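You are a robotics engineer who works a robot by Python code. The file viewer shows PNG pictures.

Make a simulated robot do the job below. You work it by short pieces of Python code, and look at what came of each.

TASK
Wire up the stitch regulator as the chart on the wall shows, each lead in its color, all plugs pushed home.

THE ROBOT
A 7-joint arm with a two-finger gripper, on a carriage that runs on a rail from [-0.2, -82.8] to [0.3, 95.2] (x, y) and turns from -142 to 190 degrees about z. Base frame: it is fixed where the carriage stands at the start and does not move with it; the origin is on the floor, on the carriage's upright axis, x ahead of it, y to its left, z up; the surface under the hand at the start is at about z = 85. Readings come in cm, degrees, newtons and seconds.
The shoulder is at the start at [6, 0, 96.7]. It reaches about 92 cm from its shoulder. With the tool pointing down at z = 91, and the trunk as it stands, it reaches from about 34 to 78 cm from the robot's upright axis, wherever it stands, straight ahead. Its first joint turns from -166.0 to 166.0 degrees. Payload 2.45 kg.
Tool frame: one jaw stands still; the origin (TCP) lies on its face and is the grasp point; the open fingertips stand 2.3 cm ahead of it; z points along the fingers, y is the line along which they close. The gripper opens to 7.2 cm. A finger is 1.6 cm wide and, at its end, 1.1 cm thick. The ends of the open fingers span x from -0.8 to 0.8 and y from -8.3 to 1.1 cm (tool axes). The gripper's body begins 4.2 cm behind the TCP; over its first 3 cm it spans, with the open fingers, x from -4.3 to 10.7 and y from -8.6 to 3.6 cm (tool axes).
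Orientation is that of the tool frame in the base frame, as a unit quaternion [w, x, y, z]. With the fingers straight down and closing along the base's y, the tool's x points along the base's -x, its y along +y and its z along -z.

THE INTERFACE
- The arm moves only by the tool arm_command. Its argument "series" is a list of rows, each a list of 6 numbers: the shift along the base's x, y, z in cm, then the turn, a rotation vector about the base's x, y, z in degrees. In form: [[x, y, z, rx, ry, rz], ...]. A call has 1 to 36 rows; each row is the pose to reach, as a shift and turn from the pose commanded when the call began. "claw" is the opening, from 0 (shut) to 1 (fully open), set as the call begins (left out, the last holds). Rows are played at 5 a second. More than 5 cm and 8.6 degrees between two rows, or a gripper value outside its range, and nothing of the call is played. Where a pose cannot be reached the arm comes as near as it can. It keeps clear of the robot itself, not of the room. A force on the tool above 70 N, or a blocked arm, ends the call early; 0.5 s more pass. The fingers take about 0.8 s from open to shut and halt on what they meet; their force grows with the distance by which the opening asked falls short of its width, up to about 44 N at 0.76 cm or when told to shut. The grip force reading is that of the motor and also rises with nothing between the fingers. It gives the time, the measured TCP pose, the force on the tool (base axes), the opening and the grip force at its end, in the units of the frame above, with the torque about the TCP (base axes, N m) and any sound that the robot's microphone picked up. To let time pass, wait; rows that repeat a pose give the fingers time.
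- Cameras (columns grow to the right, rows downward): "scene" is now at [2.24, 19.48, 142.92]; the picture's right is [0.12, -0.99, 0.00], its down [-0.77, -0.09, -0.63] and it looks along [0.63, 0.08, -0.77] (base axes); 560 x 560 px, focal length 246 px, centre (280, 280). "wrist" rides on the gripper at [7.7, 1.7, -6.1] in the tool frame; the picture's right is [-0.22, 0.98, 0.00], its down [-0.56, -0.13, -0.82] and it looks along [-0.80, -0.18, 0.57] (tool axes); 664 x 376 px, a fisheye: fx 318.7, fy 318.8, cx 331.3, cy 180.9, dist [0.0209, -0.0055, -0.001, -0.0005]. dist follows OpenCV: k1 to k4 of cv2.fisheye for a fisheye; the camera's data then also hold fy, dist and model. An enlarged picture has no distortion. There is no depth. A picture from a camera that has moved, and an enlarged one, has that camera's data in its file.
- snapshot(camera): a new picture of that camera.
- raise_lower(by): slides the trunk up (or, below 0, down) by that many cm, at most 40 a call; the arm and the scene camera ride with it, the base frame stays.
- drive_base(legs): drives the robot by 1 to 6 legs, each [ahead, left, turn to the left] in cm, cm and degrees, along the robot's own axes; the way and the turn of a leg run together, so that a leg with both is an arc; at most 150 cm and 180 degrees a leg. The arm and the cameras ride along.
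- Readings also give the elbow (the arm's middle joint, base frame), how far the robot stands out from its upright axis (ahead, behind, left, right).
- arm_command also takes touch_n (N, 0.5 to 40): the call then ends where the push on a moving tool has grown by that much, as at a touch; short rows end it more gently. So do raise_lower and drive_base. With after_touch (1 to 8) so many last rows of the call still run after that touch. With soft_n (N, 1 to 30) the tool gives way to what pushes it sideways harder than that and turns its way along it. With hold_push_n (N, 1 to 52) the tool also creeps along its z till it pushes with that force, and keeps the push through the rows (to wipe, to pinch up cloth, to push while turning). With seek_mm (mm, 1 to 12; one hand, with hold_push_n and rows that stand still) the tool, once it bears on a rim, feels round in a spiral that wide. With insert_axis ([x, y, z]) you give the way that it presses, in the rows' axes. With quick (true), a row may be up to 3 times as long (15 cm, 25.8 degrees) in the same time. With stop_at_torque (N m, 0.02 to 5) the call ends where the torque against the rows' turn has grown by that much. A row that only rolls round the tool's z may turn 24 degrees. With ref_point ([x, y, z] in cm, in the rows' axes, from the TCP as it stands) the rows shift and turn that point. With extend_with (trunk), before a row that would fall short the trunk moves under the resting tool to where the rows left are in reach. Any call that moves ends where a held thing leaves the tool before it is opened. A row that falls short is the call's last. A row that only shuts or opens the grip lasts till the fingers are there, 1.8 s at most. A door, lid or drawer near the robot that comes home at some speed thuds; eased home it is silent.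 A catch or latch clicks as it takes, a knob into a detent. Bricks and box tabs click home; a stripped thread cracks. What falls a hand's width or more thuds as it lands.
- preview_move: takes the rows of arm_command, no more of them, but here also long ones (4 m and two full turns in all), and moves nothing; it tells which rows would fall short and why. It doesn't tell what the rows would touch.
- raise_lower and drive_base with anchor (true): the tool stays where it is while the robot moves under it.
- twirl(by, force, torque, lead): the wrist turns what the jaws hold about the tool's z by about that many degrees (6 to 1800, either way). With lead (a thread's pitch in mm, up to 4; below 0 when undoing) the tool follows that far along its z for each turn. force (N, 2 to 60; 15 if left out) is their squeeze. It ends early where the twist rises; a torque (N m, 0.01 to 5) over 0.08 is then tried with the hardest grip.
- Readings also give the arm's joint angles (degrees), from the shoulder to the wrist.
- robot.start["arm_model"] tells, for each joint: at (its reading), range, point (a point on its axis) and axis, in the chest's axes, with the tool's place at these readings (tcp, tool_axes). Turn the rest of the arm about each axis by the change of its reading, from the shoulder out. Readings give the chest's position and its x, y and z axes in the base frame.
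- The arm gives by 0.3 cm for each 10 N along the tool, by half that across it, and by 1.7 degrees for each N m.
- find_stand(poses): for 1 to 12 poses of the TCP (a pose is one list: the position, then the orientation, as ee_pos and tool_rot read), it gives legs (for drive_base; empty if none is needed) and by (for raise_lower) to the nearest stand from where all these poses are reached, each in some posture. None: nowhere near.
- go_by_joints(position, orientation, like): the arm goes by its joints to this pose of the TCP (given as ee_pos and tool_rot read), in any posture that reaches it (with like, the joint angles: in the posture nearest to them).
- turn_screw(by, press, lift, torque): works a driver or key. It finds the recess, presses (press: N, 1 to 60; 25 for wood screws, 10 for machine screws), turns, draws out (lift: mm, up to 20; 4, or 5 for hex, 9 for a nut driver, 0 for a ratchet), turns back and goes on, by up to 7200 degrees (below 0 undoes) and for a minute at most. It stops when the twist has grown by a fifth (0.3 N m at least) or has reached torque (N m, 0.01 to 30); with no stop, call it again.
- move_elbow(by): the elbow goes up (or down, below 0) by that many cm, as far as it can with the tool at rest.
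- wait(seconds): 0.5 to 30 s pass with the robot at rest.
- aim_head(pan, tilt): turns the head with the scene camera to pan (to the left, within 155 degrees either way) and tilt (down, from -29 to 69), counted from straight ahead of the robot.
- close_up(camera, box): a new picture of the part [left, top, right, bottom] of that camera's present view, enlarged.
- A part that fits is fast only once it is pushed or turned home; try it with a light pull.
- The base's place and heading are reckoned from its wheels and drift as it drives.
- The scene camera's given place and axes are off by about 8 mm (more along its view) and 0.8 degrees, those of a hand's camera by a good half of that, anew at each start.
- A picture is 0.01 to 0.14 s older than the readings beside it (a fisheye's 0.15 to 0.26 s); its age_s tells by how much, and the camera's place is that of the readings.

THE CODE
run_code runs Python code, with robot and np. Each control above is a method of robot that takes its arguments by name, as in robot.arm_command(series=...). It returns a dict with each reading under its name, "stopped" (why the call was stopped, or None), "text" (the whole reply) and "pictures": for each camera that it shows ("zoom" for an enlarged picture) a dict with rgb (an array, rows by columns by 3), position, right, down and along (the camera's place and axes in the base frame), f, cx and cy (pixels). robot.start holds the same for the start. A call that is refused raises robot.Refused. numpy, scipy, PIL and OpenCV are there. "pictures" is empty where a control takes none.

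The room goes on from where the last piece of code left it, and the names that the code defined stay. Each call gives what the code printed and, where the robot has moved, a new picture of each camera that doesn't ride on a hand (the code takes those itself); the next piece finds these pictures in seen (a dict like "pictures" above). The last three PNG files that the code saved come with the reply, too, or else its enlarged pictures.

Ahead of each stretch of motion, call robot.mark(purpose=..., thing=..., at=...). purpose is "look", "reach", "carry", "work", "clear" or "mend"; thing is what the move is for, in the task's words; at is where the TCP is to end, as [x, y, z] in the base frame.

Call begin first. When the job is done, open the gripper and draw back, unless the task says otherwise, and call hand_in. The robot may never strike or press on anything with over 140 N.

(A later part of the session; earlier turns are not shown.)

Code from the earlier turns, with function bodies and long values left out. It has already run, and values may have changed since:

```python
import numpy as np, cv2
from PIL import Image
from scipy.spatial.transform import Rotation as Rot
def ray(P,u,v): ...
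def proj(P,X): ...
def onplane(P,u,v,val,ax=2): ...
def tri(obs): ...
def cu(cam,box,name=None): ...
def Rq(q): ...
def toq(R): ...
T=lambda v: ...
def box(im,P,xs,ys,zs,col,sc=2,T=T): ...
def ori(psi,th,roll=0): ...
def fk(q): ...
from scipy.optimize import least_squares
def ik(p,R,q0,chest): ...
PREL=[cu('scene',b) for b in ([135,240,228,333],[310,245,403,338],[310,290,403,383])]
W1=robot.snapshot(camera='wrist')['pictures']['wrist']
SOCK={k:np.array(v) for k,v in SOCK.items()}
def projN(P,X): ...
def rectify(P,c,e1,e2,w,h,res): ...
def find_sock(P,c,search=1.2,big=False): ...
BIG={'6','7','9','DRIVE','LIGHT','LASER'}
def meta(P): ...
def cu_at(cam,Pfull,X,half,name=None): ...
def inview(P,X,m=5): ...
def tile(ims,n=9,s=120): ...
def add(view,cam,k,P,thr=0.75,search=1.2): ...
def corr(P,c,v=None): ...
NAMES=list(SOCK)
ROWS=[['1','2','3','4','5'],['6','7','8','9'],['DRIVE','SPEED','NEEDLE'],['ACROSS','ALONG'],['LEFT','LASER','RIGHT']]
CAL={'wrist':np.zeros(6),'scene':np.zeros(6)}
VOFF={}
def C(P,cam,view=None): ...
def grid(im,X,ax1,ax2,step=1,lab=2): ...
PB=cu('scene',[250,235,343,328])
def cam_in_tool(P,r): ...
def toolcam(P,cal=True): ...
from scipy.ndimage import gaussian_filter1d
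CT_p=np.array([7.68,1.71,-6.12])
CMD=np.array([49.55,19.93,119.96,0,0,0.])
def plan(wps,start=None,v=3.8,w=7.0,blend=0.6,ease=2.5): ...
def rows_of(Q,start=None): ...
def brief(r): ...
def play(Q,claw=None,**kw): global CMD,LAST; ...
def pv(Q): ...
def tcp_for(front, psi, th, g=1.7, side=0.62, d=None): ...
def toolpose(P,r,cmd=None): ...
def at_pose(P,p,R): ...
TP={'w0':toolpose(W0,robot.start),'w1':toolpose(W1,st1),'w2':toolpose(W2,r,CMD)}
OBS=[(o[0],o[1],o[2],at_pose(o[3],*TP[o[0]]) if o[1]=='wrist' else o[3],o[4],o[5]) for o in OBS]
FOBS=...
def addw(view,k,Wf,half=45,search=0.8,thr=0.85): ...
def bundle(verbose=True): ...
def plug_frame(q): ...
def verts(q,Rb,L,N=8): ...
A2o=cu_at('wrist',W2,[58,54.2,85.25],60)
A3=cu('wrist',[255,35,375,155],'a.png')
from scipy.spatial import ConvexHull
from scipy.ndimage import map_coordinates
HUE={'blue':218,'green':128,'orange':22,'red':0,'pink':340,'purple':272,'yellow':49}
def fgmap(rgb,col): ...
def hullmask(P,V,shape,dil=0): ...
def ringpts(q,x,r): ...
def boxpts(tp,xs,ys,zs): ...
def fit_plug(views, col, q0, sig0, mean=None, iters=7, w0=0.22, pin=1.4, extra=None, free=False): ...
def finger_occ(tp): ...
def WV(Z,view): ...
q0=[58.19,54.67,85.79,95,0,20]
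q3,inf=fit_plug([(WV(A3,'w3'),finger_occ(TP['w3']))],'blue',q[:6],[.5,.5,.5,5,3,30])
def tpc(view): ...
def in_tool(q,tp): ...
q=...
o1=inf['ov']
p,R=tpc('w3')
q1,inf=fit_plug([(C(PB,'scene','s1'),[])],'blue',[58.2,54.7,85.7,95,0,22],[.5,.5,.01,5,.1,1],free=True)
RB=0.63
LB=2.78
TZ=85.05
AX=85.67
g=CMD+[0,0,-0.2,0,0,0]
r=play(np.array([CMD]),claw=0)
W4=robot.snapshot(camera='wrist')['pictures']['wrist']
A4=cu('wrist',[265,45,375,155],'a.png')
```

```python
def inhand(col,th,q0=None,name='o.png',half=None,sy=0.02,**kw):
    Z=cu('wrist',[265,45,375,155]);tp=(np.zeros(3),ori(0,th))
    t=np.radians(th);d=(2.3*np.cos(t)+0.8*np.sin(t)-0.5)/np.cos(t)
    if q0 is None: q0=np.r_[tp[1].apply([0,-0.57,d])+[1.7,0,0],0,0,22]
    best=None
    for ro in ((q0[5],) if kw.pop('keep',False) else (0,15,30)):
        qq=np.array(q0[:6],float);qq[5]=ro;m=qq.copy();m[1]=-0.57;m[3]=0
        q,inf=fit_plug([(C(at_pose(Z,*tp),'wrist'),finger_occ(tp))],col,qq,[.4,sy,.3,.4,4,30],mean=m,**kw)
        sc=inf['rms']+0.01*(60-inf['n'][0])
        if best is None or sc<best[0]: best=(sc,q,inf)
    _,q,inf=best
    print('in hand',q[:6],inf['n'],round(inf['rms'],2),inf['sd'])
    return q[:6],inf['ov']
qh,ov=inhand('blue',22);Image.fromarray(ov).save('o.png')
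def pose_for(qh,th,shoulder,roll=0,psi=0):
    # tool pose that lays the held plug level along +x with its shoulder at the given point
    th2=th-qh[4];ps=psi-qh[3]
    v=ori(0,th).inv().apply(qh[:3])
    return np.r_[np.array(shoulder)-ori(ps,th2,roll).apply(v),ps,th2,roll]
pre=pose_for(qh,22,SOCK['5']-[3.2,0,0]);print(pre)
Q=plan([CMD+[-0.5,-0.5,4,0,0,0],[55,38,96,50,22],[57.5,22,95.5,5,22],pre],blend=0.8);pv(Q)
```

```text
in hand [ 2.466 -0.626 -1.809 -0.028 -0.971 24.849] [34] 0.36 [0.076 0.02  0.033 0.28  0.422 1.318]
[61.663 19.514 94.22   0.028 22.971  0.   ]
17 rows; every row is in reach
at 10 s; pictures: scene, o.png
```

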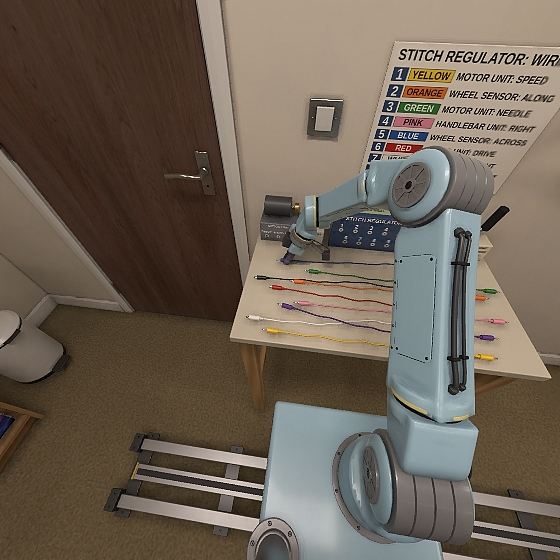

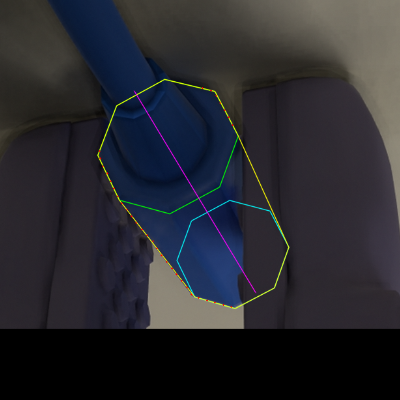

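```python
qh[4]=-0.4;qh[3]=0
pre=pose_for(qh,22,SOCK['5']-[3.2,0,0])
Q=plan([CMD+[-0.5,-0.5,4,0,0,0],[55,38,96,50,22],[57.5,22,95.5,5,22],pre],blend=0.8)
robot.mark(purpose='carry', thing='blue lead, plug to socket 5', at=[float(t) for t in pre[:3]])
r=play(Q)
W5=robot.snapshot(camera='wrist')['pictures']['wrist'];TP['w5']=toolpose(W5,r,CMD);Image.fromarray(W5['rgb']).save('w.png')
ims=[]
for k in NAMES: addw('w5',k,W5,search=0.8,half=55)
qh2,ov=inhand('blue',22,qh)
Image.fromarray(np.hstack([tile(ims,4,133)[:399] if len(ims)>8 else np.vstack([tile(ims,4,133),np.zeros((399,532,3),np.uint8)])[:399],ov[:399]])).save('t.png')
S5=robot.snapshot(camera='scene')['pictures']['scene']
cu('scene',[240,180,440,380],'s.png');
```

```text
t 13.5 stop None | ee [61.61, 19.35, 94.29] ee-cmd [-0.07 -0.16  0.05] rot err [ 0.07  0.03 -0.34] | F [0.0, 0.0, -0.2] gap 1.1 grip 43.7 | q [6.5, 29.5, -6.7, 103.2, 10.0, 30.7, -34.0]
    joints allow a turn about the tool's z of: [270.0, -190.0]
in hand [ 2.418 -0.589 -1.797  0.337 -1.613 23.38 ] [30] 0.98 [0.07  0.018 0.029 0.332 0.469 1.519]
at 14 s; pictures: scene, w.png, t.png, s.png
```

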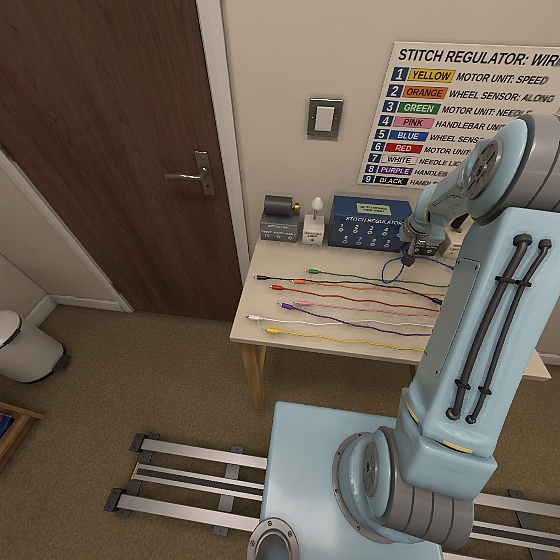

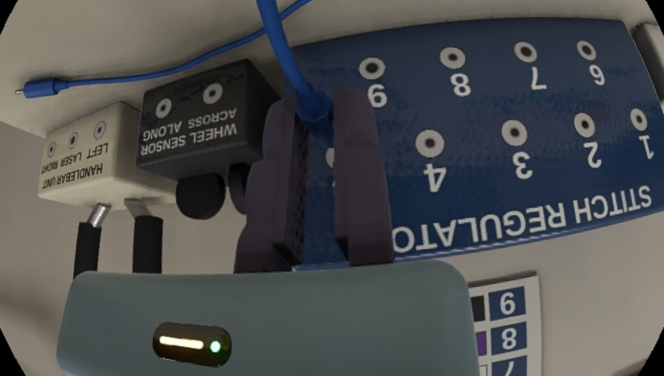

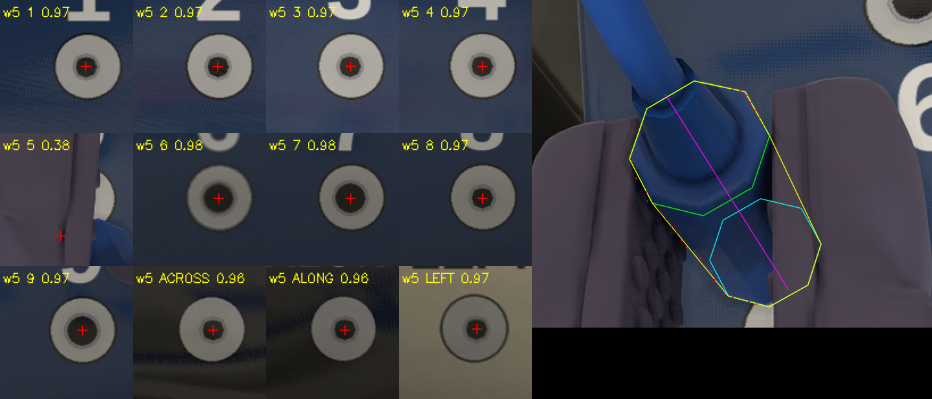

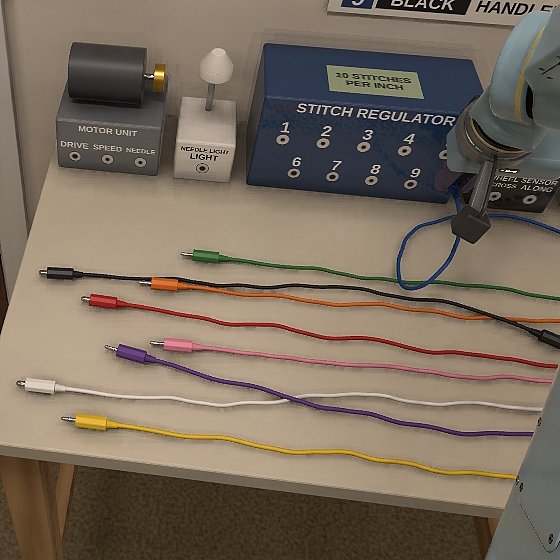

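```python
bundle()
def aim(view,k,qh,th):
    p,R=tpc(view);Rn=ori(0,th);pp,Rp=plug_frame(qh)
    sh=p+R.apply(Rn.inv().apply(pp));ax=R.apply(Rn.inv().apply(Rp.apply([1,0,0])))
    tip=sh+ax*(0.95 if k in BIG else 1.4)
    print('shoulder',sh,'axis deg y,z',np.degrees(ax[1:]),'socket - tip',SOCK[k]-tip,'| tool-cmd',p-CMD[:3])
    return SOCK[k]-tip,ax,sh
d,ax,sh=aim('w5','5',qh,22)
print('other plug',onplane(WV(W5,'w5'),38,89,AX),onplane(WV(W5,'w5'),24,91,AX))
```

```text
wrist [ 0.032 -0.125  0.189 -0.207  0.223  0.15 ] [0.089 0.13  0.088 0.042 0.039 0.055] 
scene [ 0.538  0.49  -0.769  0.073  0.063  1.418] [0.161 0.148 0.135 0.161 0.208 0.144] 
base [-0.02  -0.084 -0.17 ]
1 [67.377 36.681 92.478] [0.068 0.058 0.066]
5 [67.362 18.697 92.479] [0.077 0.064 0.066]
9 [67.357 20.936 87.78 ] [0.075 0.062 0.072]
DRIVE [67.433 60.635 87.171] [0.081 0.087 0.072]
LIGHT [67.387 45.158 87.181] [0.07  0.064 0.073]
ACROSS [67.346 11.183 87.177] [0.087 0.07  0.074]
RIGHT [67.316 -7.827 87.184] [0.114 0.094 0.075]
('s0', 'scene') 18 0.003 0.008 [-0.014 -0.029 -0.08  -0.022 -0.038  0.017]
('s1', 'scene') 17 0.007 0.03 [-0.011  0.008  0.09   0.027  0.038 -0.024]
('w1', 'wrist') 18 0.005 0.01 [ 0.028  0.073  0.104 -0.03  -0.392  0.017]
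('w0', 'wrist') 16 0.006 0.02 [-0.025 -0.104 -0.052  0.024  0.04  -0.005]
('w2', 'wrist') 3 0.003 0.004 [-0.08   0.055 -0.09   0.01  -0.    -0.08 ]
('w3', 'wrist') 3 0.002 0.003 [ 0.023 -0.056  0.004  0.008  0.013  0.068]
('w5', 'wrist') 13 0.003 0.006 [ 0.033 -0.011 -0.025 -0.017  0.111  0.003]
('f', 'finger') 3 0.031 0.053 None
shoulder [64.171 18.878 92.533] axis deg y,z [-0.225 -0.003] socket - tip [ 1.791 -0.175 -0.054] | tool-cmd [ 0.013 -0.004  0.082]
other plug [61.535 -1.045 85.67 ] [60.88  -2.301 85.67 ]
at 14 s; pictures: none, as the robot has not moved
```

```python
rr=robot.snapshot(camera='wrist');W5b=rr['pictures']['wrist'];print(rr['clock'],W5b['age_s'],W5['age_s'],W5b['position'],W5['position'],rr['ee_pos'])
for k in('4','9','ACROSS'):
    Z=at_pose(cu_at('wrist',WV(W5b,'w5'),SOCK[k],55),*TP['w5'])
    uv,s,im=find_sock(C(Z,'wrist','w5'),SOCK[k],0.6,k in BIG)
    print(k,onplane(C(Z,'wrist','w5'),*uv,SOCK[k][0],0)-SOCK[k])
for P in (W5,W5b):
    for k in('4','9','ACROSS'):
        uv,s,im=find_sock(WV(P,'w5'),SOCK[k],0.6,k in BIG);print(k,onplane(WV(P,'w5'),*uv,SOCK[k][0],0)-SOCK[k],end=' ')
    print()
for k in('2','4','9'):
    uv,s,im=find_sock(WV(W1,'w1'),SOCK[k],0.8,k in BIG);print(k,onplane(WV(W1,'w1'),*uv,SOCK[k][0],0)-SOCK[k],end=' ')
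```

```text
Traceback (most recent call last):
  File "code24", line 2, in <module>
    rr=robot.snapshot(camera='wrist');W5b=rr['pictures']['wrist'];print(rr['clock'],W5b['age_s'],W5['age_s'],W5b['position'],W5['position'],rr['ee_pos'])
                                                                        ~~^^^^^^^^^
KeyError: 'clock'
at 14 s; pictures: none, as the robot has not moved
```

```python
print(rr.keys(),rr['text']);print(W5b['age_s'],W5['age_s'],W5b['position'],W5['position'])
for k in('4','9','ACROSS'):
    Z=at_pose(cu_at('wrist',WV(W5b,'w5'),SOCK[k],55),*TP['w5'])
    uv,s,im=find_sock(C(Z,'wrist','w5'),SOCK[k],0.6,k in BIG)
    print(k,onplane(C(Z,'wrist','w5'),*uv,SOCK[k][0],0)-SOCK[k])
for P in (W5,W5b):
    for k in('4','9','ACROSS'):
        uv,s,im=find_sock(WV(P,'w5'),SOCK[k],0.6,k in BIG);print(k,onplane(WV(P,'w5'),*uv,SOCK[k][0],0)-SOCK[k],end=' ')
    print()
for k in('2','4','9'):
    uv,s,im=find_sock(WV(W1,'w1'),SOCK[k],0.8,k in BIG);print(k,onplane(WV(W1,'w1'),*uv,SOCK[k][0],0)-SOCK[k],end=' ')
```

```text
dict_keys(['stopped', 'text', 'taken', 'pictures']) taken
0.199 0.199 [52.42 21.09 97.17] [52.42 21.09 97.17]
4 [ 0.    -0.008 -0.005]
9 [0.    0.001 0.002]
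ACROSS [ 0.    -0.001 -0.004]
4 [ 0.    -0.014 -0.015] 9 [ 0.    -0.01  -0.015] ACROSS [ 0.    -0.006 -0.009] 
4 [ 0.    -0.014 -0.014] 9 [ 0.    -0.01  -0.015] ACROSS [ 0.    -0.007 -0.01 ] 
2 [ 0.    -0.008 -0.031] 4 [ 0.    -0.022 -0.03 ] 9 [ 0.    -0.028 -0.057]
at 14 s; pictures: 125_zoom.png, 126_zoom.png, 127_zoom.png
```

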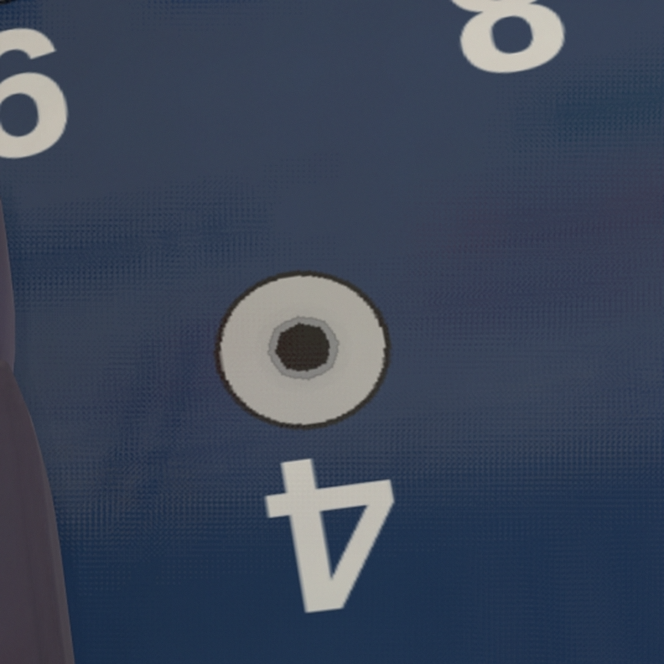

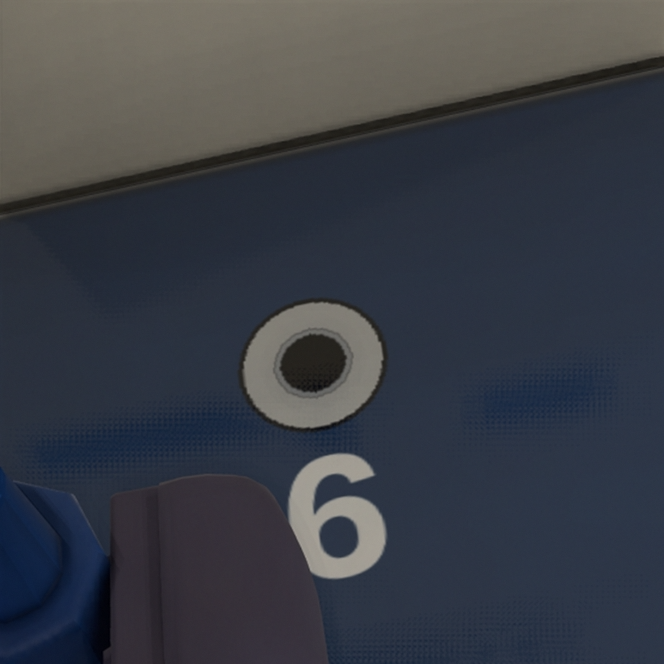

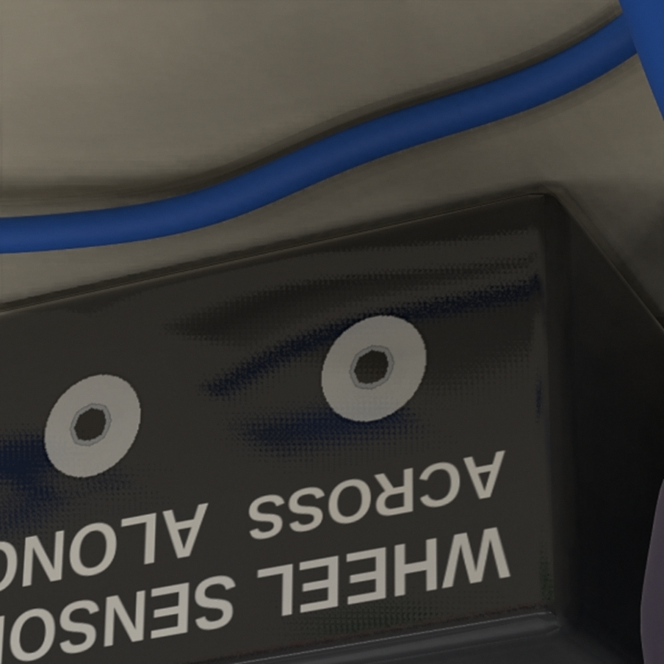

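```python
r=robot.wait(seconds=0.5);brief(r)
W5b=robot.snapshot(camera='wrist')['pictures']['wrist'];print(W5b['position'])
for k in('4','9','ACROSS'):
    Z=at_pose(cu_at('wrist',WV(W5b,'w5'),SOCK[k],55),*TP['w5'])
    uv,s,im=find_sock(C(Z,'wrist','w5'),SOCK[k],0.6,k in BIG)
    print(k,onplane(C(Z,'wrist','w5'),*uv,SOCK[k][0],0)-SOCK[k])
Image.fromarray(W5b['rgb']).save('w.png')
```

```text
t 14.2 stop None | ee [61.59, 19.35, 94.27] ee-cmd [-0.09 -0.16  0.03] rot err [ 0.07  0.03 -0.34] | F [0.0, -0.2, -0.9] gap 1.1 grip 43.8 | q [6.5, 29.5, -6.7, 103.2, 10.0, 30.7, -34.0]
    mean force: [-0.17, 0.23, -0.16]
[52.4  21.1  97.17]
4 [ 0.    -0.023  0.017]
9 [ 0.    -0.01   0.031]
ACROSS [ 0.    -0.003  0.016]
at 14 s; pictures: scene, w.png
```

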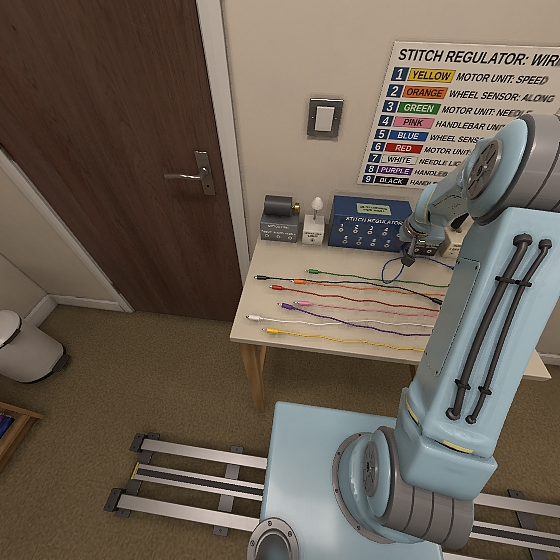

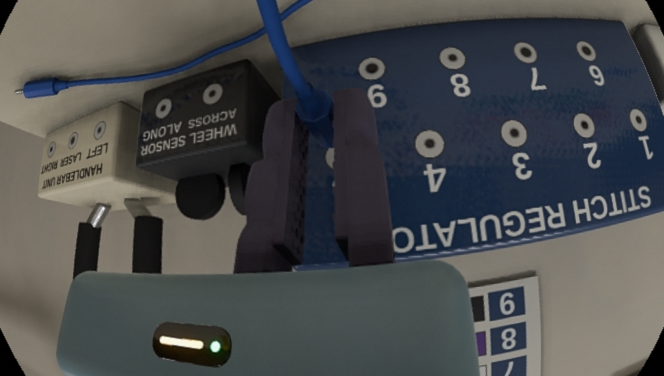

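```python
import inspect
OBS=[o for o in OBS]
LOOSE={'w1':0.4}
def bundle(verbose=True):
    views=sorted({o[0] for o in OBS})
    grp={}
    for o in OBS: grp.setdefault((o[0],o[1]),[]).append(o)
    loc=lambda P,u,v:(lambda d:np.array([d@np.array(P['right']),d@np.array(P['down']),d@np.array(P['along'])]))(ray(P,u,v)[1])
    pk={key:(os_[0][3],np.array([NAMES.index(o[2]) for o in os_]),np.array([loc(*o[3:6]) for o in os_])) for key,os_ in grp.items()}
    fd=np.array([loc(*o[:3]) for o in FOBS]);fX=np.array([o[3] for o in FOBS])
    n=len(NAMES);sv=np.array([[.06,LOOSE.get(v,.06),.06] for v in views])
    x0=np.r_[CAL['wrist'],CAL['scene'],np.zeros(3),np.concatenate([SOCK[k] for k in NAMES]),np.concatenate([VOFF.get(v,np.zeros(6)) for v in views])]
    def err(Q,X,d):
        E=(X-Q['position'])@np.array([Q['right'],Q['down'],Q['along']]).T
        dist=np.linalg.norm(E,axis=1,keepdims=True);return E-d/np.linalg.norm(d,axis=1,keepdims=True)*dist,dist
    def f(x,det=False):
        c={'wrist':x[:6],'scene':x[6:12]};b=x[12:15];S=x[15:15+3*n].reshape(n,3);V=x[15+3*n:].reshape(-1,6);out=[];D={}
        for (v,cam),(P,idx,d) in pk.items():
            Q=corr(P,c[cam],V[views.index(v)]);X=S[idx]
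            if v in('s0','w0'): X=Rot.from_euler('z',b[2],degrees=True).apply(X)+[b[0],b[1],0]
            e,dist=err(Q,X,d);D[(v,cam)]=np.linalg.norm(e,axis=1)
            out.append((e/(0.006+0.0001*dist)).ravel())
        e,_=err(corr(FOBS[0][0],x[:6]),fX,fd);out.append((e/.05).ravel());D[('f','finger')]=np.linalg.norm(e,axis=1)
        out+=[x[:3]/.4,x[3:6]/.35,x[6:9]/.7,x[9:12]/.7,b/[.2,.5,.25],(V[:,:3]/.13).ravel(),(V[:,3:]/sv).ravel()]
        for row in ROWS:
            I=[NAMES.index(k) for k in row];out.append((S[I,2]-S[I,2].mean())/.005)
            if len(I)>2: out.append((np.diff(S[I],2,axis=0)/.005).ravel())
        out.append([(S[:5,0].mean()-S[5:9,0].mean())/.005])
        I=[NAMES.index(k) for k in('SPEED','LIGHT','ACROSS','LASER')];out.append((S[I,2]-S[I,2].mean())/.03)
        return D if det else np.concatenate(out)
    s=least_squares(f,x0,loss='soft_l1',f_scale=2.5,max_nfev=15);x=s.x
    CAL['wrist']=x[:6];CAL['scene']=x[6:12]
    for i,k in enumerate(NAMES): SOCK[k]=x[15+3*i:18+3*i]
    for i,v in enumerate(views): VOFF[v]=x[15+3*n+6*i:21+3*n+6*i]
    if verbose:
        print('wrist',x[:6],'\nscene',x[6:12],'base',x[12:15])
        print({k:SOCK[k].round(2).tolist() for k in NAMES})
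        for key,e in f(x,True).items(): print(key,len(e),round(e.mean(),3),round(e.max(),3),VOFF.get(key[0]))
bundle()
qh,ov=inhand('blue',22,qh)
Z=A4;tp=(np.zeros(3),ori(0,22))
qh,inf=fit_plug([(C(at_pose(A4,*tp),'wrist'),finger_occ(tp))],'blue',qh,[.4,.02,.3,.3,.4,30],mean=[2.45,-.59,-1.8,0,0,23]);qh=qh[:6];print(qh,inf['rms'])
d,ax,sh=aim('w5','5',qh,22.0)
d=d+[0,-0.012,0.02]
c0=CMD.copy();e=lambda x:c0+[x,d[1],d[2],0,0,0]
Q=np.array([c0+[0.4,d[1]*.6,d[2]*.6,0,0,0],e(0.9),e(1.35),e(d[0]-.1),e(d[0]+.2),e(d[0]+.5)])
robot.mark(purpose='work', thing='blue plug into socket 5', at=[float(t) for t in e(d[0]+1.4)[:3]])
r=play(Q,touch_n=6)
```

```text
wrist [ 0.039 -0.031  0.184 -0.205  0.229  0.106] 
scene [ 0.589  0.341 -0.839  0.246  0.213  1.206] base [-0.112  0.063 -0.129]
{'1': [67.38, 36.62, 92.49], '2': [67.38, 32.11, 92.48], '3': [67.37, 27.61, 92.48], '4': [67.37, 23.1, 92.48], '5': [67.37, 18.6, 92.49], '6': [67.38, 34.37, 87.78], '7': [67.38, 29.86, 87.78], '8': [67.37, 25.35, 87.78], '9': [67.37, 20.85, 87.78], 'DRIVE': [67.41, 60.65, 87.17], 'SPEED': [67.4, 56.64, 87.17], 'NEEDLE': [67.39, 52.63, 87.17], 'LIGHT': [67.38, 45.12, 87.18], 'ACROSS': [67.36, 11.08, 87.17], 'ALONG': [67.36, 7.07, 87.17], 'LEFT': [67.35, 0.07, 87.18], 'LASER': [67.35, -3.94, 87.18], 'RIGHT': [67.35, -7.94, 87.18]}
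('s0', 'scene') 18 0.003 0.007 [-0.002 -0.012 -0.045 -0.008 -0.022  0.002]
('s1', 'scene') 17 0.006 0.026 [-0.021 -0.01   0.058  0.011  0.021 -0.008]
('w1', 'wrist') 18 0.005 0.011 [ 0.052  0.063  0.115 -0.036 -0.582  0.039]
('w0', 'wrist') 16 0.005 0.02 [-0.018 -0.071 -0.012  0.017  0.021 -0.02 ]
('w2', 'wrist') 3 0.003 0.004 [-0.057  0.062 -0.084 -0.001 -0.009 -0.078]
('w3', 'wrist') 3 0.002 0.003 [ 0.033 -0.05   0.014  0.001  0.007  0.063]
('w5', 'wrist') 13 0.002 0.004 [ 0.032  0.001 -0.055  0.015 -0.007  0.   ]
('f', 'finger') 3 0.032 0.048 None
in hand [ 2.412 -0.553 -1.796  0.235 -1.117 25.821] [31] 0.9 [0.076 0.017 0.03  0.331 0.523 1.414]
[ 2.474 -0.586 -1.804  0.027 -0.344 25.532] 0.3516634136714594
shoulder [64.208 18.793 92.533] axis deg y,z [-0.229  0.041] socket - tip [ 1.765 -0.191 -0.049] | tool-cmd [ 0.044 -0.127  0.077]
t 16.0 stop stopped in row 6: the force on the tool changed by as much as was asked; the commanded pose now lies on the row's line, as far along as the tool got | ee [63.42, 19.04, 94.15] ee-cmd [-0.53 -0.27 -0.07] rot err [ 0.04 -0.09 -0.22] | F [-1.0, -0.3, 2.1] gap 1.1 grip 43.4 | q [5.0, 31.8, -8.8, 99.3, 11.1, 32.9, -35.4]
    joints allow a turn about the tool's z of: [270.0, -190.0] / stopped in row 6: the force on the tool changed by as much as was asked; the commanded pose now lies on the row's line, as far along as the tool got
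at 16 s; pictures: scene, 134_zoom.png
```

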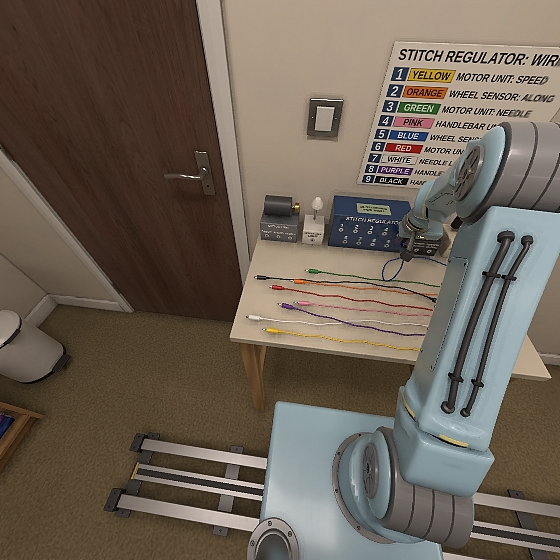

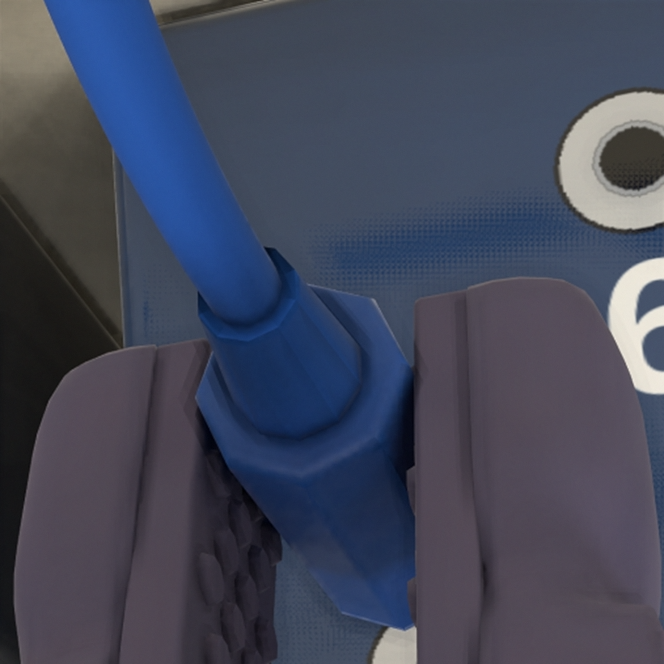

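```python
VN=[5]
def look(keys=None,cmd=True,r=None,name='w.png',search=0.6,half=55,keep=True,verbose=True):
    # wrist picture, and the hand's pose refined on the sockets in view
    global ims
    r=r or LAST;VN[0]+=1;view=f'w{VN[0]}'
    W=robot.snapshot(camera='wrist')['pictures']['wrist'];TP[view]=toolpose(W,r,CMD if cmd else None)
    if name: Image.fromarray(W['rgb']).save(name)
    ims=[];n0=len(OBS)
    for k in (NAMES if keys is None else keys):
        if np.linalg.norm(SOCK[k]-W['position'])<32: addw(view,k,W,half=half,search=search,thr=0.93)
    O=OBS[n0:]
    if O:
        loc=lambda P,u,v:(lambda d:np.array([d@np.array(P['right']),d@np.array(P['down']),d@np.array(P['along'])]))(ray(P,u,v)[1])
        d=np.array([loc(*o[3:6]) for o in O]);X=np.array([SOCK[o[2]] for o in O])
        def f(v):
            Q=corr(O[0][3],CAL['wrist'],v);E=(X-Q['position'])@np.array([Q['right'],Q['down'],Q['along']]).T
            dist=np.linalg.norm(E,axis=1,keepdims=True)
            return np.r_[((E-d*dist)/(0.006+0.0001*dist)).ravel(),v[:3]/.2,v[3:]/.1]
        s=least_squares(f,np.zeros(6),loss='soft_l1',f_scale=2);VOFF[view]=s.x
        if verbose: print(view,[o[2] for o in O],'off',s.x.round(2),'max res',np.abs(s.fun[:-6]).max().round(1))
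    if not keep: del OBS[n0:]
    return view,W
v6,W6=look(cmd=False)
Z=cu('wrist',[265,45,375,155],'a.png')
CMD=e(1.85)
d6,ax,sh=aim(v6,'5',qh,22.0)
```

```text
w6 ['2', '3', '4', '6', '7', '8', '9', 'ACROSS', 'ALONG', 'LEFT', 'LASER'] off [-0.03 -0.04  0.05  0.05  0.14  0.  ] max res 0.6
shoulder [66.051 18.612 92.454] axis deg y,z [-0.186  0.195] socket - tip [-0.078 -0.01   0.026] | tool-cmd [ 0.032 -0.106  0.02 ]
at 16 s; pictures: w.png, a.png
```

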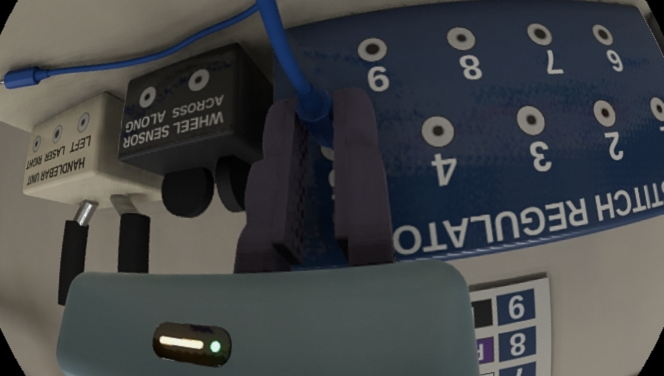

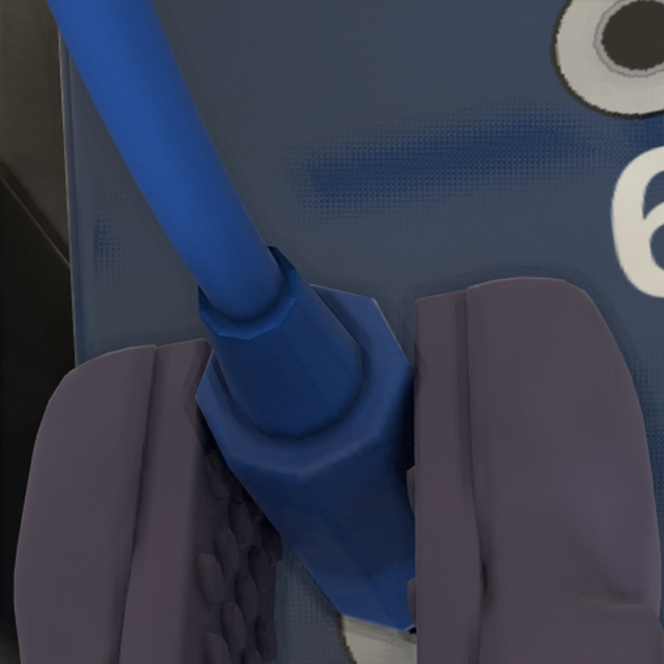

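```python
c0=CMD.copy()
Q=np.array([c0+[x,-0.01,0.06,0,0,0] for x in (0.15,0.4,0.65,0.9)])
r=play(Q,touch_n=12)
```

```text
t 17.1 stop None | ee [64.22, 19.1, 94.32] ee-cmd [-0.21 -0.2   0.04] rot err [ 0.09  0.03 -0.45] | F [-6.6, -0.6, 3.0] gap 1.1 grip 44.0 | q [4.6, 32.7, -9.3, 97.5, 10.4, 34.2, -35.0]
    joints allow a turn about the tool's z of: [260.0, -190.0]
at 17 s; pictures: scene
```

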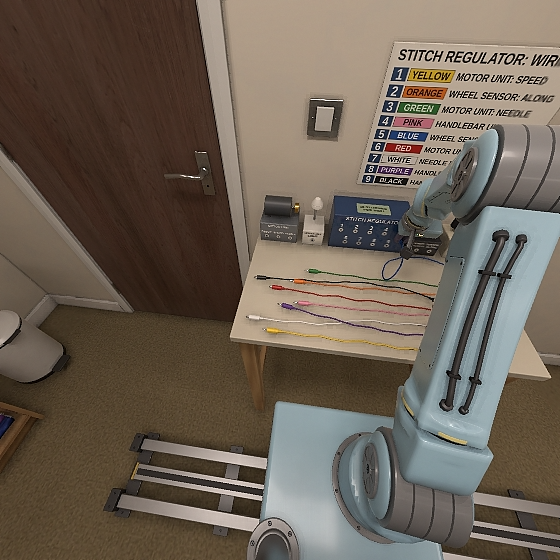

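```python
c0=CMD.copy()
Q=np.array([c0+[x,0,0.04,0,0,0] for x in (0.25,0.5,0.7,0.9)])
r=play(Q,touch_n=18)
v7,W7=look(cmd=False,keep=False)
Z=cu('wrist',[265,45,375,155],'a.png')
d7,ax,sh=aim(v7,'5',qh,22.0)
```

```text
t 18.1 stop None | ee [64.71, 19.08, 94.33] ee-cmd [-0.62 -0.22  0.01] rot err [ 0.09  0.61 -0.45] | F [-18.6, -0.3, 3.9] gap 1.1 grip 43.3 | q [4.2, 33.7, -9.7, 95.6, 9.6, 35.9, -34.7]
    joints allow a turn about the tool's z of: [260.0, -190.0] / heard: snap
w7 ['2', '3', '4', '6', '7', '8', '9', 'ACROSS', 'ALONG', 'LEFT', 'LASER'] off [-0.03 -0.07  0.03  0.    0.05  0.03] max res 0.5
shoulder [67.319 18.592 92.529] axis deg y,z [-0.407 -0.493] socket - tip [-1.345  0.015 -0.032] | tool-cmd [-0.477 -0.108  0.025]
at 18 s; pictures: scene, w.png, a.png
```

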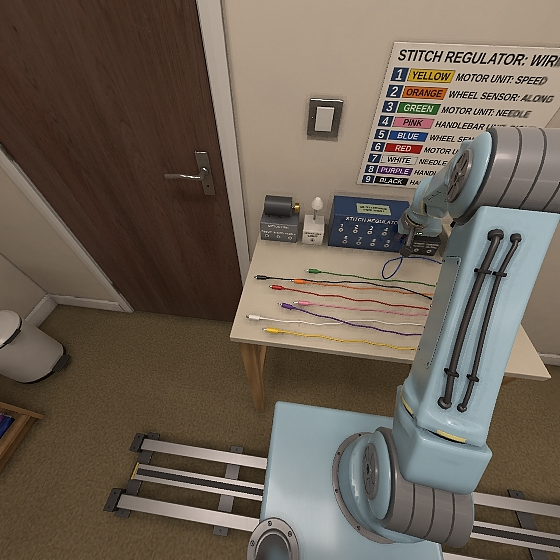

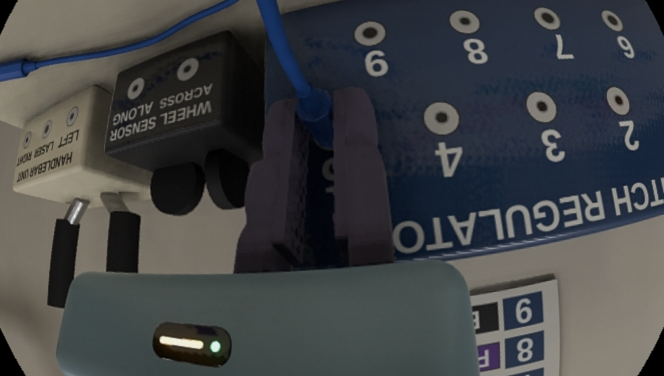

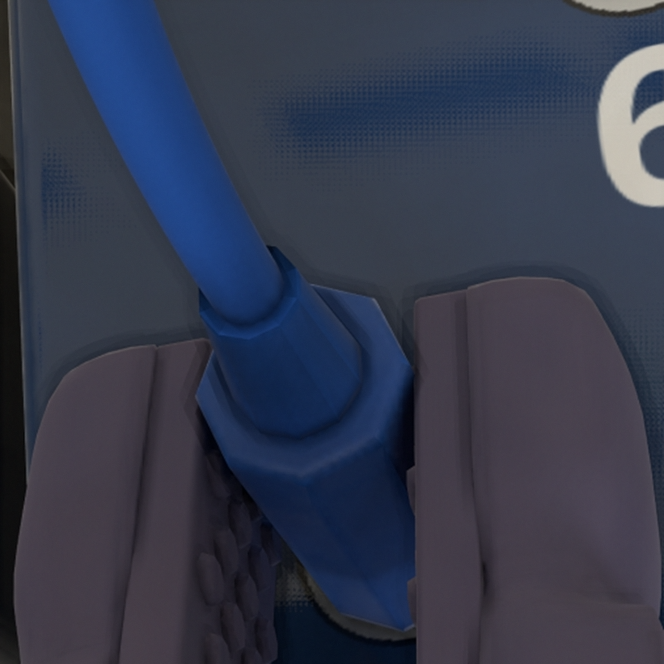

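```python
r=play(np.array([CMD+[-0.35,0,0,0,0,0],CMD+[-0.58,0,-0.01,0,0,0]]))
v8,W8=look(cmd=False,keep=False)
d8,ax,sh=aim(v8,'5',qh,22.0)
Z8=cu('wrist',[0,20,90,110],'a.png')
a,X=rectify(WV(Z8,v8),[60,0,AX],[0,-1,0],[-1,0,0],9,6,0.025);a=grid(a,X,1,0,1,2)
b,X=rectify(WV(W5b,'w5'),[60,0,AX],[0,-1,0],[-1,0,0],9,6,0.025);b=grid(b,X,1,0,1,2)
Image.fromarray(np.vstack([a,b])).save('pl.png')
```

```text
t 18.8 stop None | ee [64.69, 19.07, 94.3] ee-cmd [-0.06 -0.23 -0.01] rot err [ 0.09  0.03 -0.45] | F [1.8, -2.8, 0.4] gap 1.1 grip 44.0 | q [4.4, 33.3, -9.4, 96.3, 10.0, 34.9, -34.9]
    joints allow a turn about the tool's z of: [260.0, -190.0]
w8 ['2', '3', '4', '6', '7', '8', '9', 'ACROSS', 'ALONG', 'LEFT', 'LASER'] off [0.   0.26 0.05 0.07 0.14 0.03] max res 0.8
shoulder [67.311 18.59  92.527] axis deg y,z [-0.332 -0.24 ] socket - tip [-1.337  0.016 -0.036] | tool-cmd [ 0.086 -0.114  0.022]
at 19 s; pictures: scene, w.png, a.png, pl.png
```

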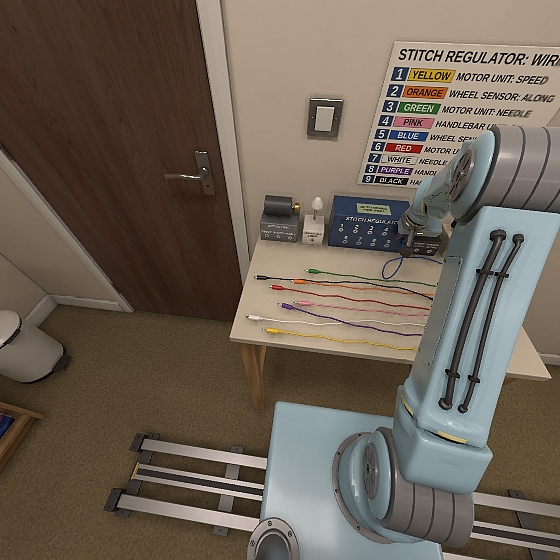

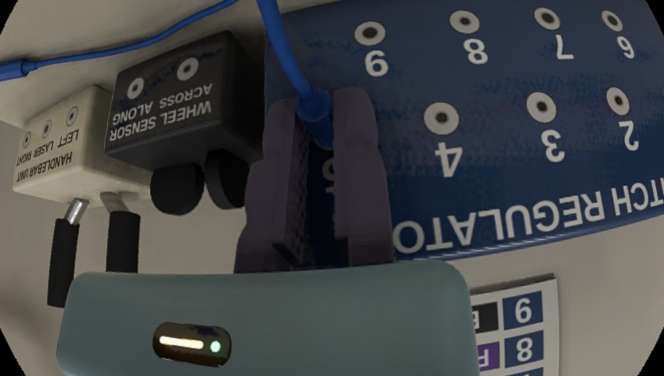

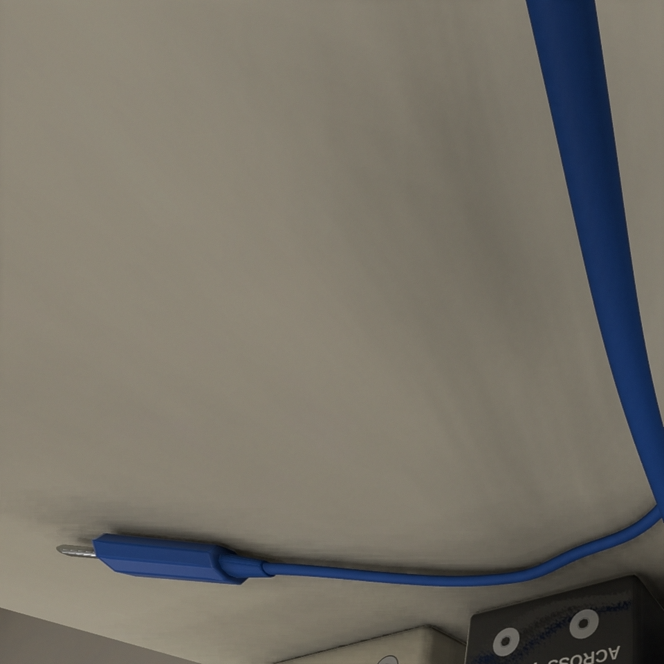

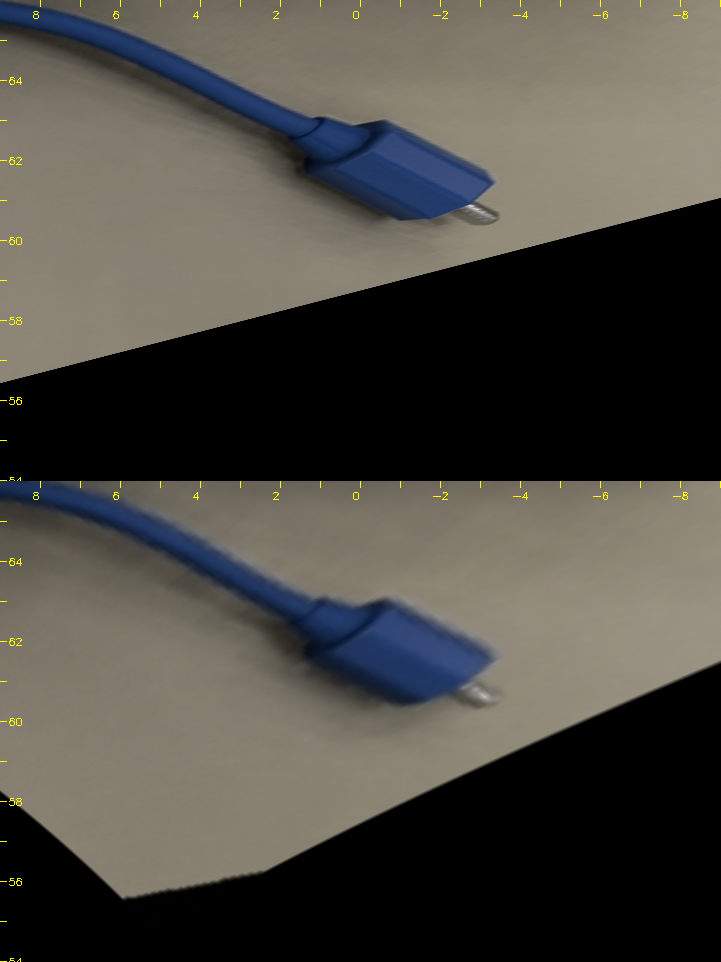

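```python
def tablefit(views,col,x,y,yaw,name=None,**kw):
    best=None
    for ro in (0,22.5):
        q,inf=fit_plug(views,col,[x,y,AX,yaw,0,ro],[.6,.6,kw.get('sz',.02),8,.3,30],w0=kw.get('w0',.3))
        sc=inf['rms']-0.01*sum(inf['n'])
        if best is None or sc<best[0]:best=(sc,q,inf)
    _,q,inf=best;print(col,'on table',q[:6].round(2),inf['n'],round(inf['rms'],2),inf['sd'].round(2))
    if name: Image.fromarray(inf['ov']).save(name)
    return q[:6],inf['ov']
qb,ov=tablefit([(WV(Z8,v8),[])],'blue',61.0,-2.2,-115,'o.png')
def topview(name='top.png',z=None,res=0.075):
    S=robot.snapshot(camera='scene')['pictures']['scene'];Sc=C(S,'scene','s1');out=None
    for yc in (52,26,0):
        u,v=projN(Sc,[49,yc,TZ]);h=72
        l=np.clip(u-h,0,560-2*h);Z=C(cu('scene',[l,v-h,l+2*h,v+h]),'scene','s1')
        a,X=rectify(Z,[49,27,TZ+0.3 if z is None else z],[0,-1,0],[-1,0,0],41,23,res)
        if out is None: out=a
        else:
            m=(a.sum(2)>0)&((X[...,1]<yc+13)|(out.sum(2)==0));m=cv2.erode(m.astype(np.uint8),np.ones((3,3)))>0;out[m]=a[m]
    Image.fromarray(grid(out,X,1,0,1,5)).save(name);return Sc
topview();
```

```text
blue on table [  61.09   -2.03   85.67 -116.85   -0.05   22.98] [114] 0.21 [0.01 0.04 0.02 0.52 0.29 1.87]
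at 19 s; pictures: o.png, top.png
```

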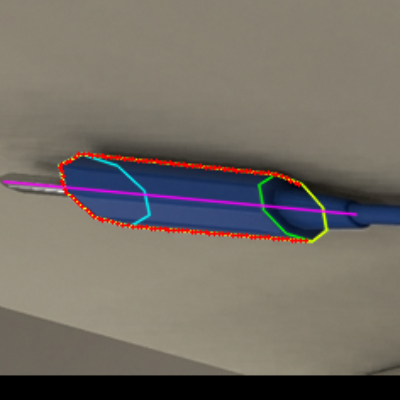

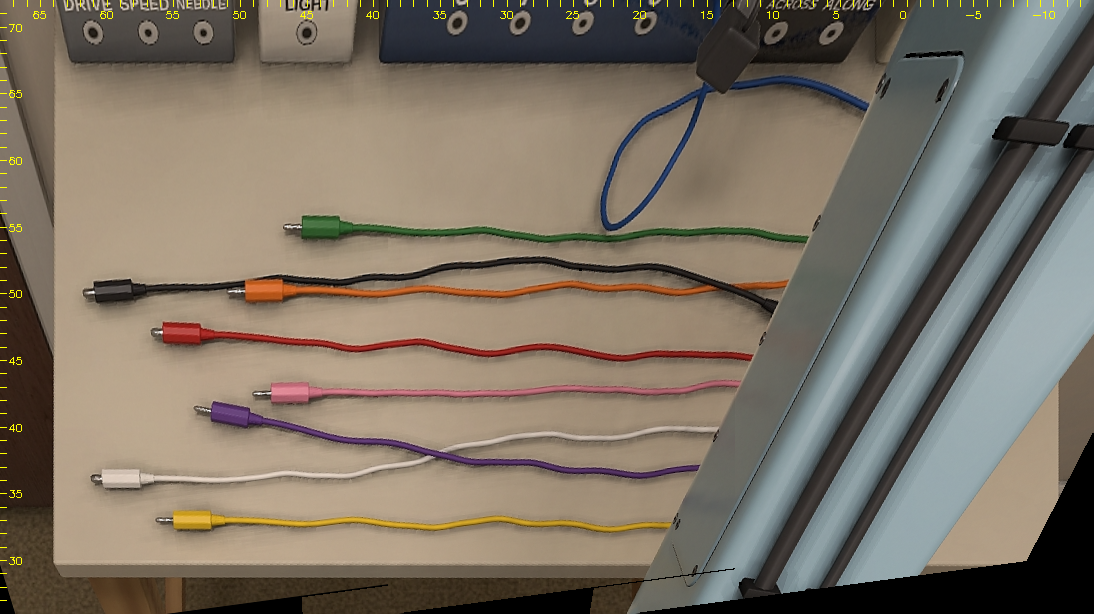

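```python
CMD=CMD+[0.05,-0.12,0.02,0,0,0]   # bring my record of the commanded pose in line with the measured one
def grasp_pose(q,th,psi=None,g=1.7,margin=0.2,dz=0.0):
    psi=q[3] if psi is None else psi
    a=np.array([np.cos(np.radians(q[3])),np.sin(np.radians(q[3])),0]);cen=np.r_[q[:2],AX]-a*LB/2
    m=np.radians(abs(psi-q[3]));side=LB/2*np.sin(m)*(m>0.05)+RB*np.cos(m)+margin
    b=np.array([np.cos(np.radians(psi)),np.sin(np.radians(psi)),0])
    return tcp_for(cen+b*LB/2+[0,0,dz],psi,th,g=g,side=side)
gp=grasp_pose(qb,22,psi=-89,margin=0.17);print(gp)
hov=gp+[0,0.8,3.0,0,0,0]
robot.mark(purpose='clear', thing='blue plug in socket 5', at=[float(t) for t in CMD[:3]+[-2,0.1,4]])
Q=plan([CMD+[-1.6,0.15,3.6,0,0,0],[59.5,12,99,-30,22],[61,3,96,-82,22],hov],blend=0.6);pv(Q)
r=play(np.array([CMD+[0,0.1,0,0,0,0]]*2),claw=0.38)
robot.mark(purpose='reach', thing='blue lead, other plug', at=[float(t) for t in gp[:3]])
Q=plan([CMD+[-1.6,0.05,3.6,0,0,0],[59.5,12,99,-30,22],[61,3,96,-82,22],hov],blend=0.6)
r=play(Q)
v9,W9=look()
Z9=cu_at('wrist',WV(W9,v9),qb[:3]+[0.6,1.2,0],70)
qb2,ov=tablefit([(WV(Z9,v9),finger_occ(tpc(v9)))],'blue',*qb[:2],qb[3],'o.png',sz=0.1)
print('tool-cmd',tpc(v9)[0]-CMD[:3])
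```

```text
[ 63.075   0.327  87.602 -89.     22.      0.   ]
17 rows; every row is in reach
t 19.4 stop None | ee [64.78, 19.3, 94.21] ee-cmd [-0.02  0.02 -0.12] rot err [-0.02  0.03 -0.47] | F [-0.2, 0.5, 0.1] gap 2.72 grip 0.2 | q [4.3, 33.2, -9.4, 96.4, 10.1, 34.7, -34.6]
    joints allow a turn about the tool's z of: [260.0, -190.0]
t 23.3 stop None | ee [63.02, 1.04, 90.56] ee-cmd [-0.05 -0.09 -0.04] rot err [-0.1   0.04 -0.35] | F [0.0, 0.4, -0.5] gap 2.72 grip 0.1 | q [-4.8, 54.6, -48.0, 78.0, 7.2, 58.6, 35.2]
    joints allow a turn about the tool's z of: [210.0, -250.0]
blue on table [  60.98   -2.06   85.69 -116.65   -0.25   20.77] [68] 0.26 [0.02 0.07 0.04 0.18 0.32 1.08]
tool-cmd [0.017 0.002 0.029]
at 23 s; pictures: scene, w.png, o.png
```

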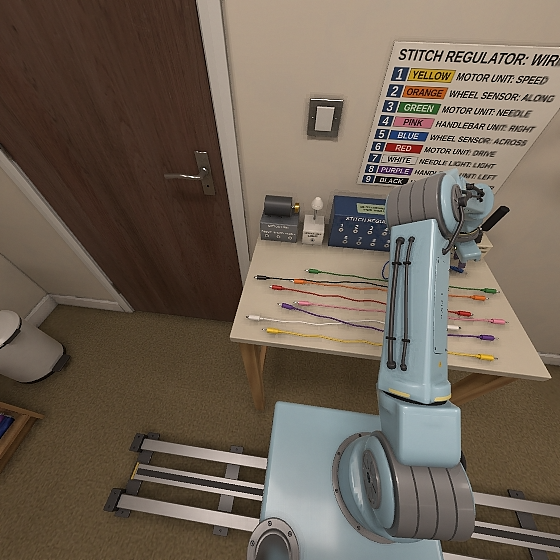

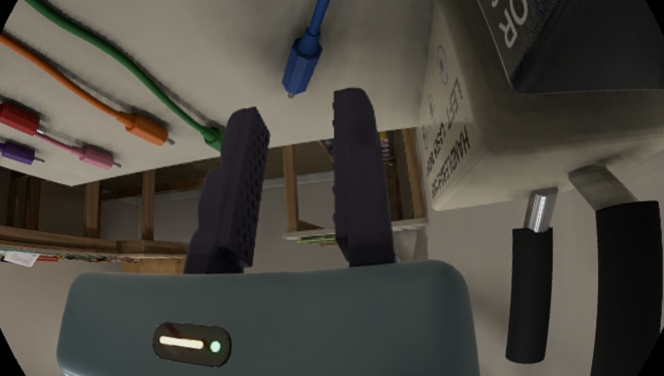

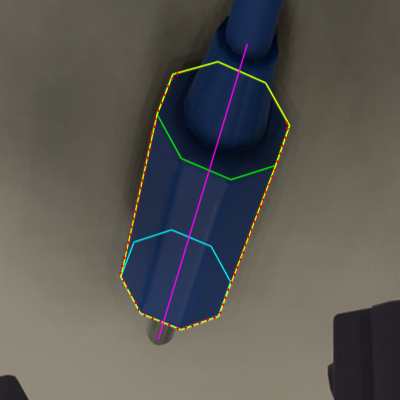

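```python
gp=grasp_pose(qb2,22,psi=-89,margin=0.17,dz=-0.04);print(gp)
r=play(plan([gp+[0,0.1,1.2,0,0,0],gp],v=1.5,blend=0.3),touch_n=4)
if r['stopped'] is None:
    r=play(np.array([CMD]),claw=0)
    qh,ov=inhand('blue',22);Image.fromarray(ov).save('o.png')
W=robot.snapshot(camera='wrist')['pictures']['wrist'];Image.fromarray(W['rgb']).save('w.png')
```

```text
[ 62.96    0.295  87.562 -89.     22.      0.   ]
t 25.1 stop None | ee [62.82, 0.25, 87.54] ee-cmd [-0.14 -0.05 -0.02] rot err [-0.1   0.04 -0.35] | F [0.0, -0.3, -0.3] gap 2.72 grip 0.1 | q [-3.4, 56.7, -46.5, 78.9, 9.6, 54.6, 35.7]
    joints allow a turn about the tool's z of: [200.0, -250.0]
t 25.9 stop None | ee [62.81, 0.26, 87.53] ee-cmd [-0.15 -0.04 -0.03] rot err [-0.1   0.04 -0.35] | F [-0.7, -0.3, 0.4] gap 1.16 grip 43.3 | q [-3.4, 56.7, -46.5, 78.9, 9.6, 54.6, 35.7]
    mean force: [-0.24, -0.37, 0.31] / joints allow a turn about the tool's z of: [200.0, -250.0]
in hand [ 2.782 -0.606 -1.816 -0.337  0.06  29.419] [27] 0.67 [0.098 0.024 0.039 0.353 0.669 1.751]
at 26 s; pictures: scene, o.png, w.png
```

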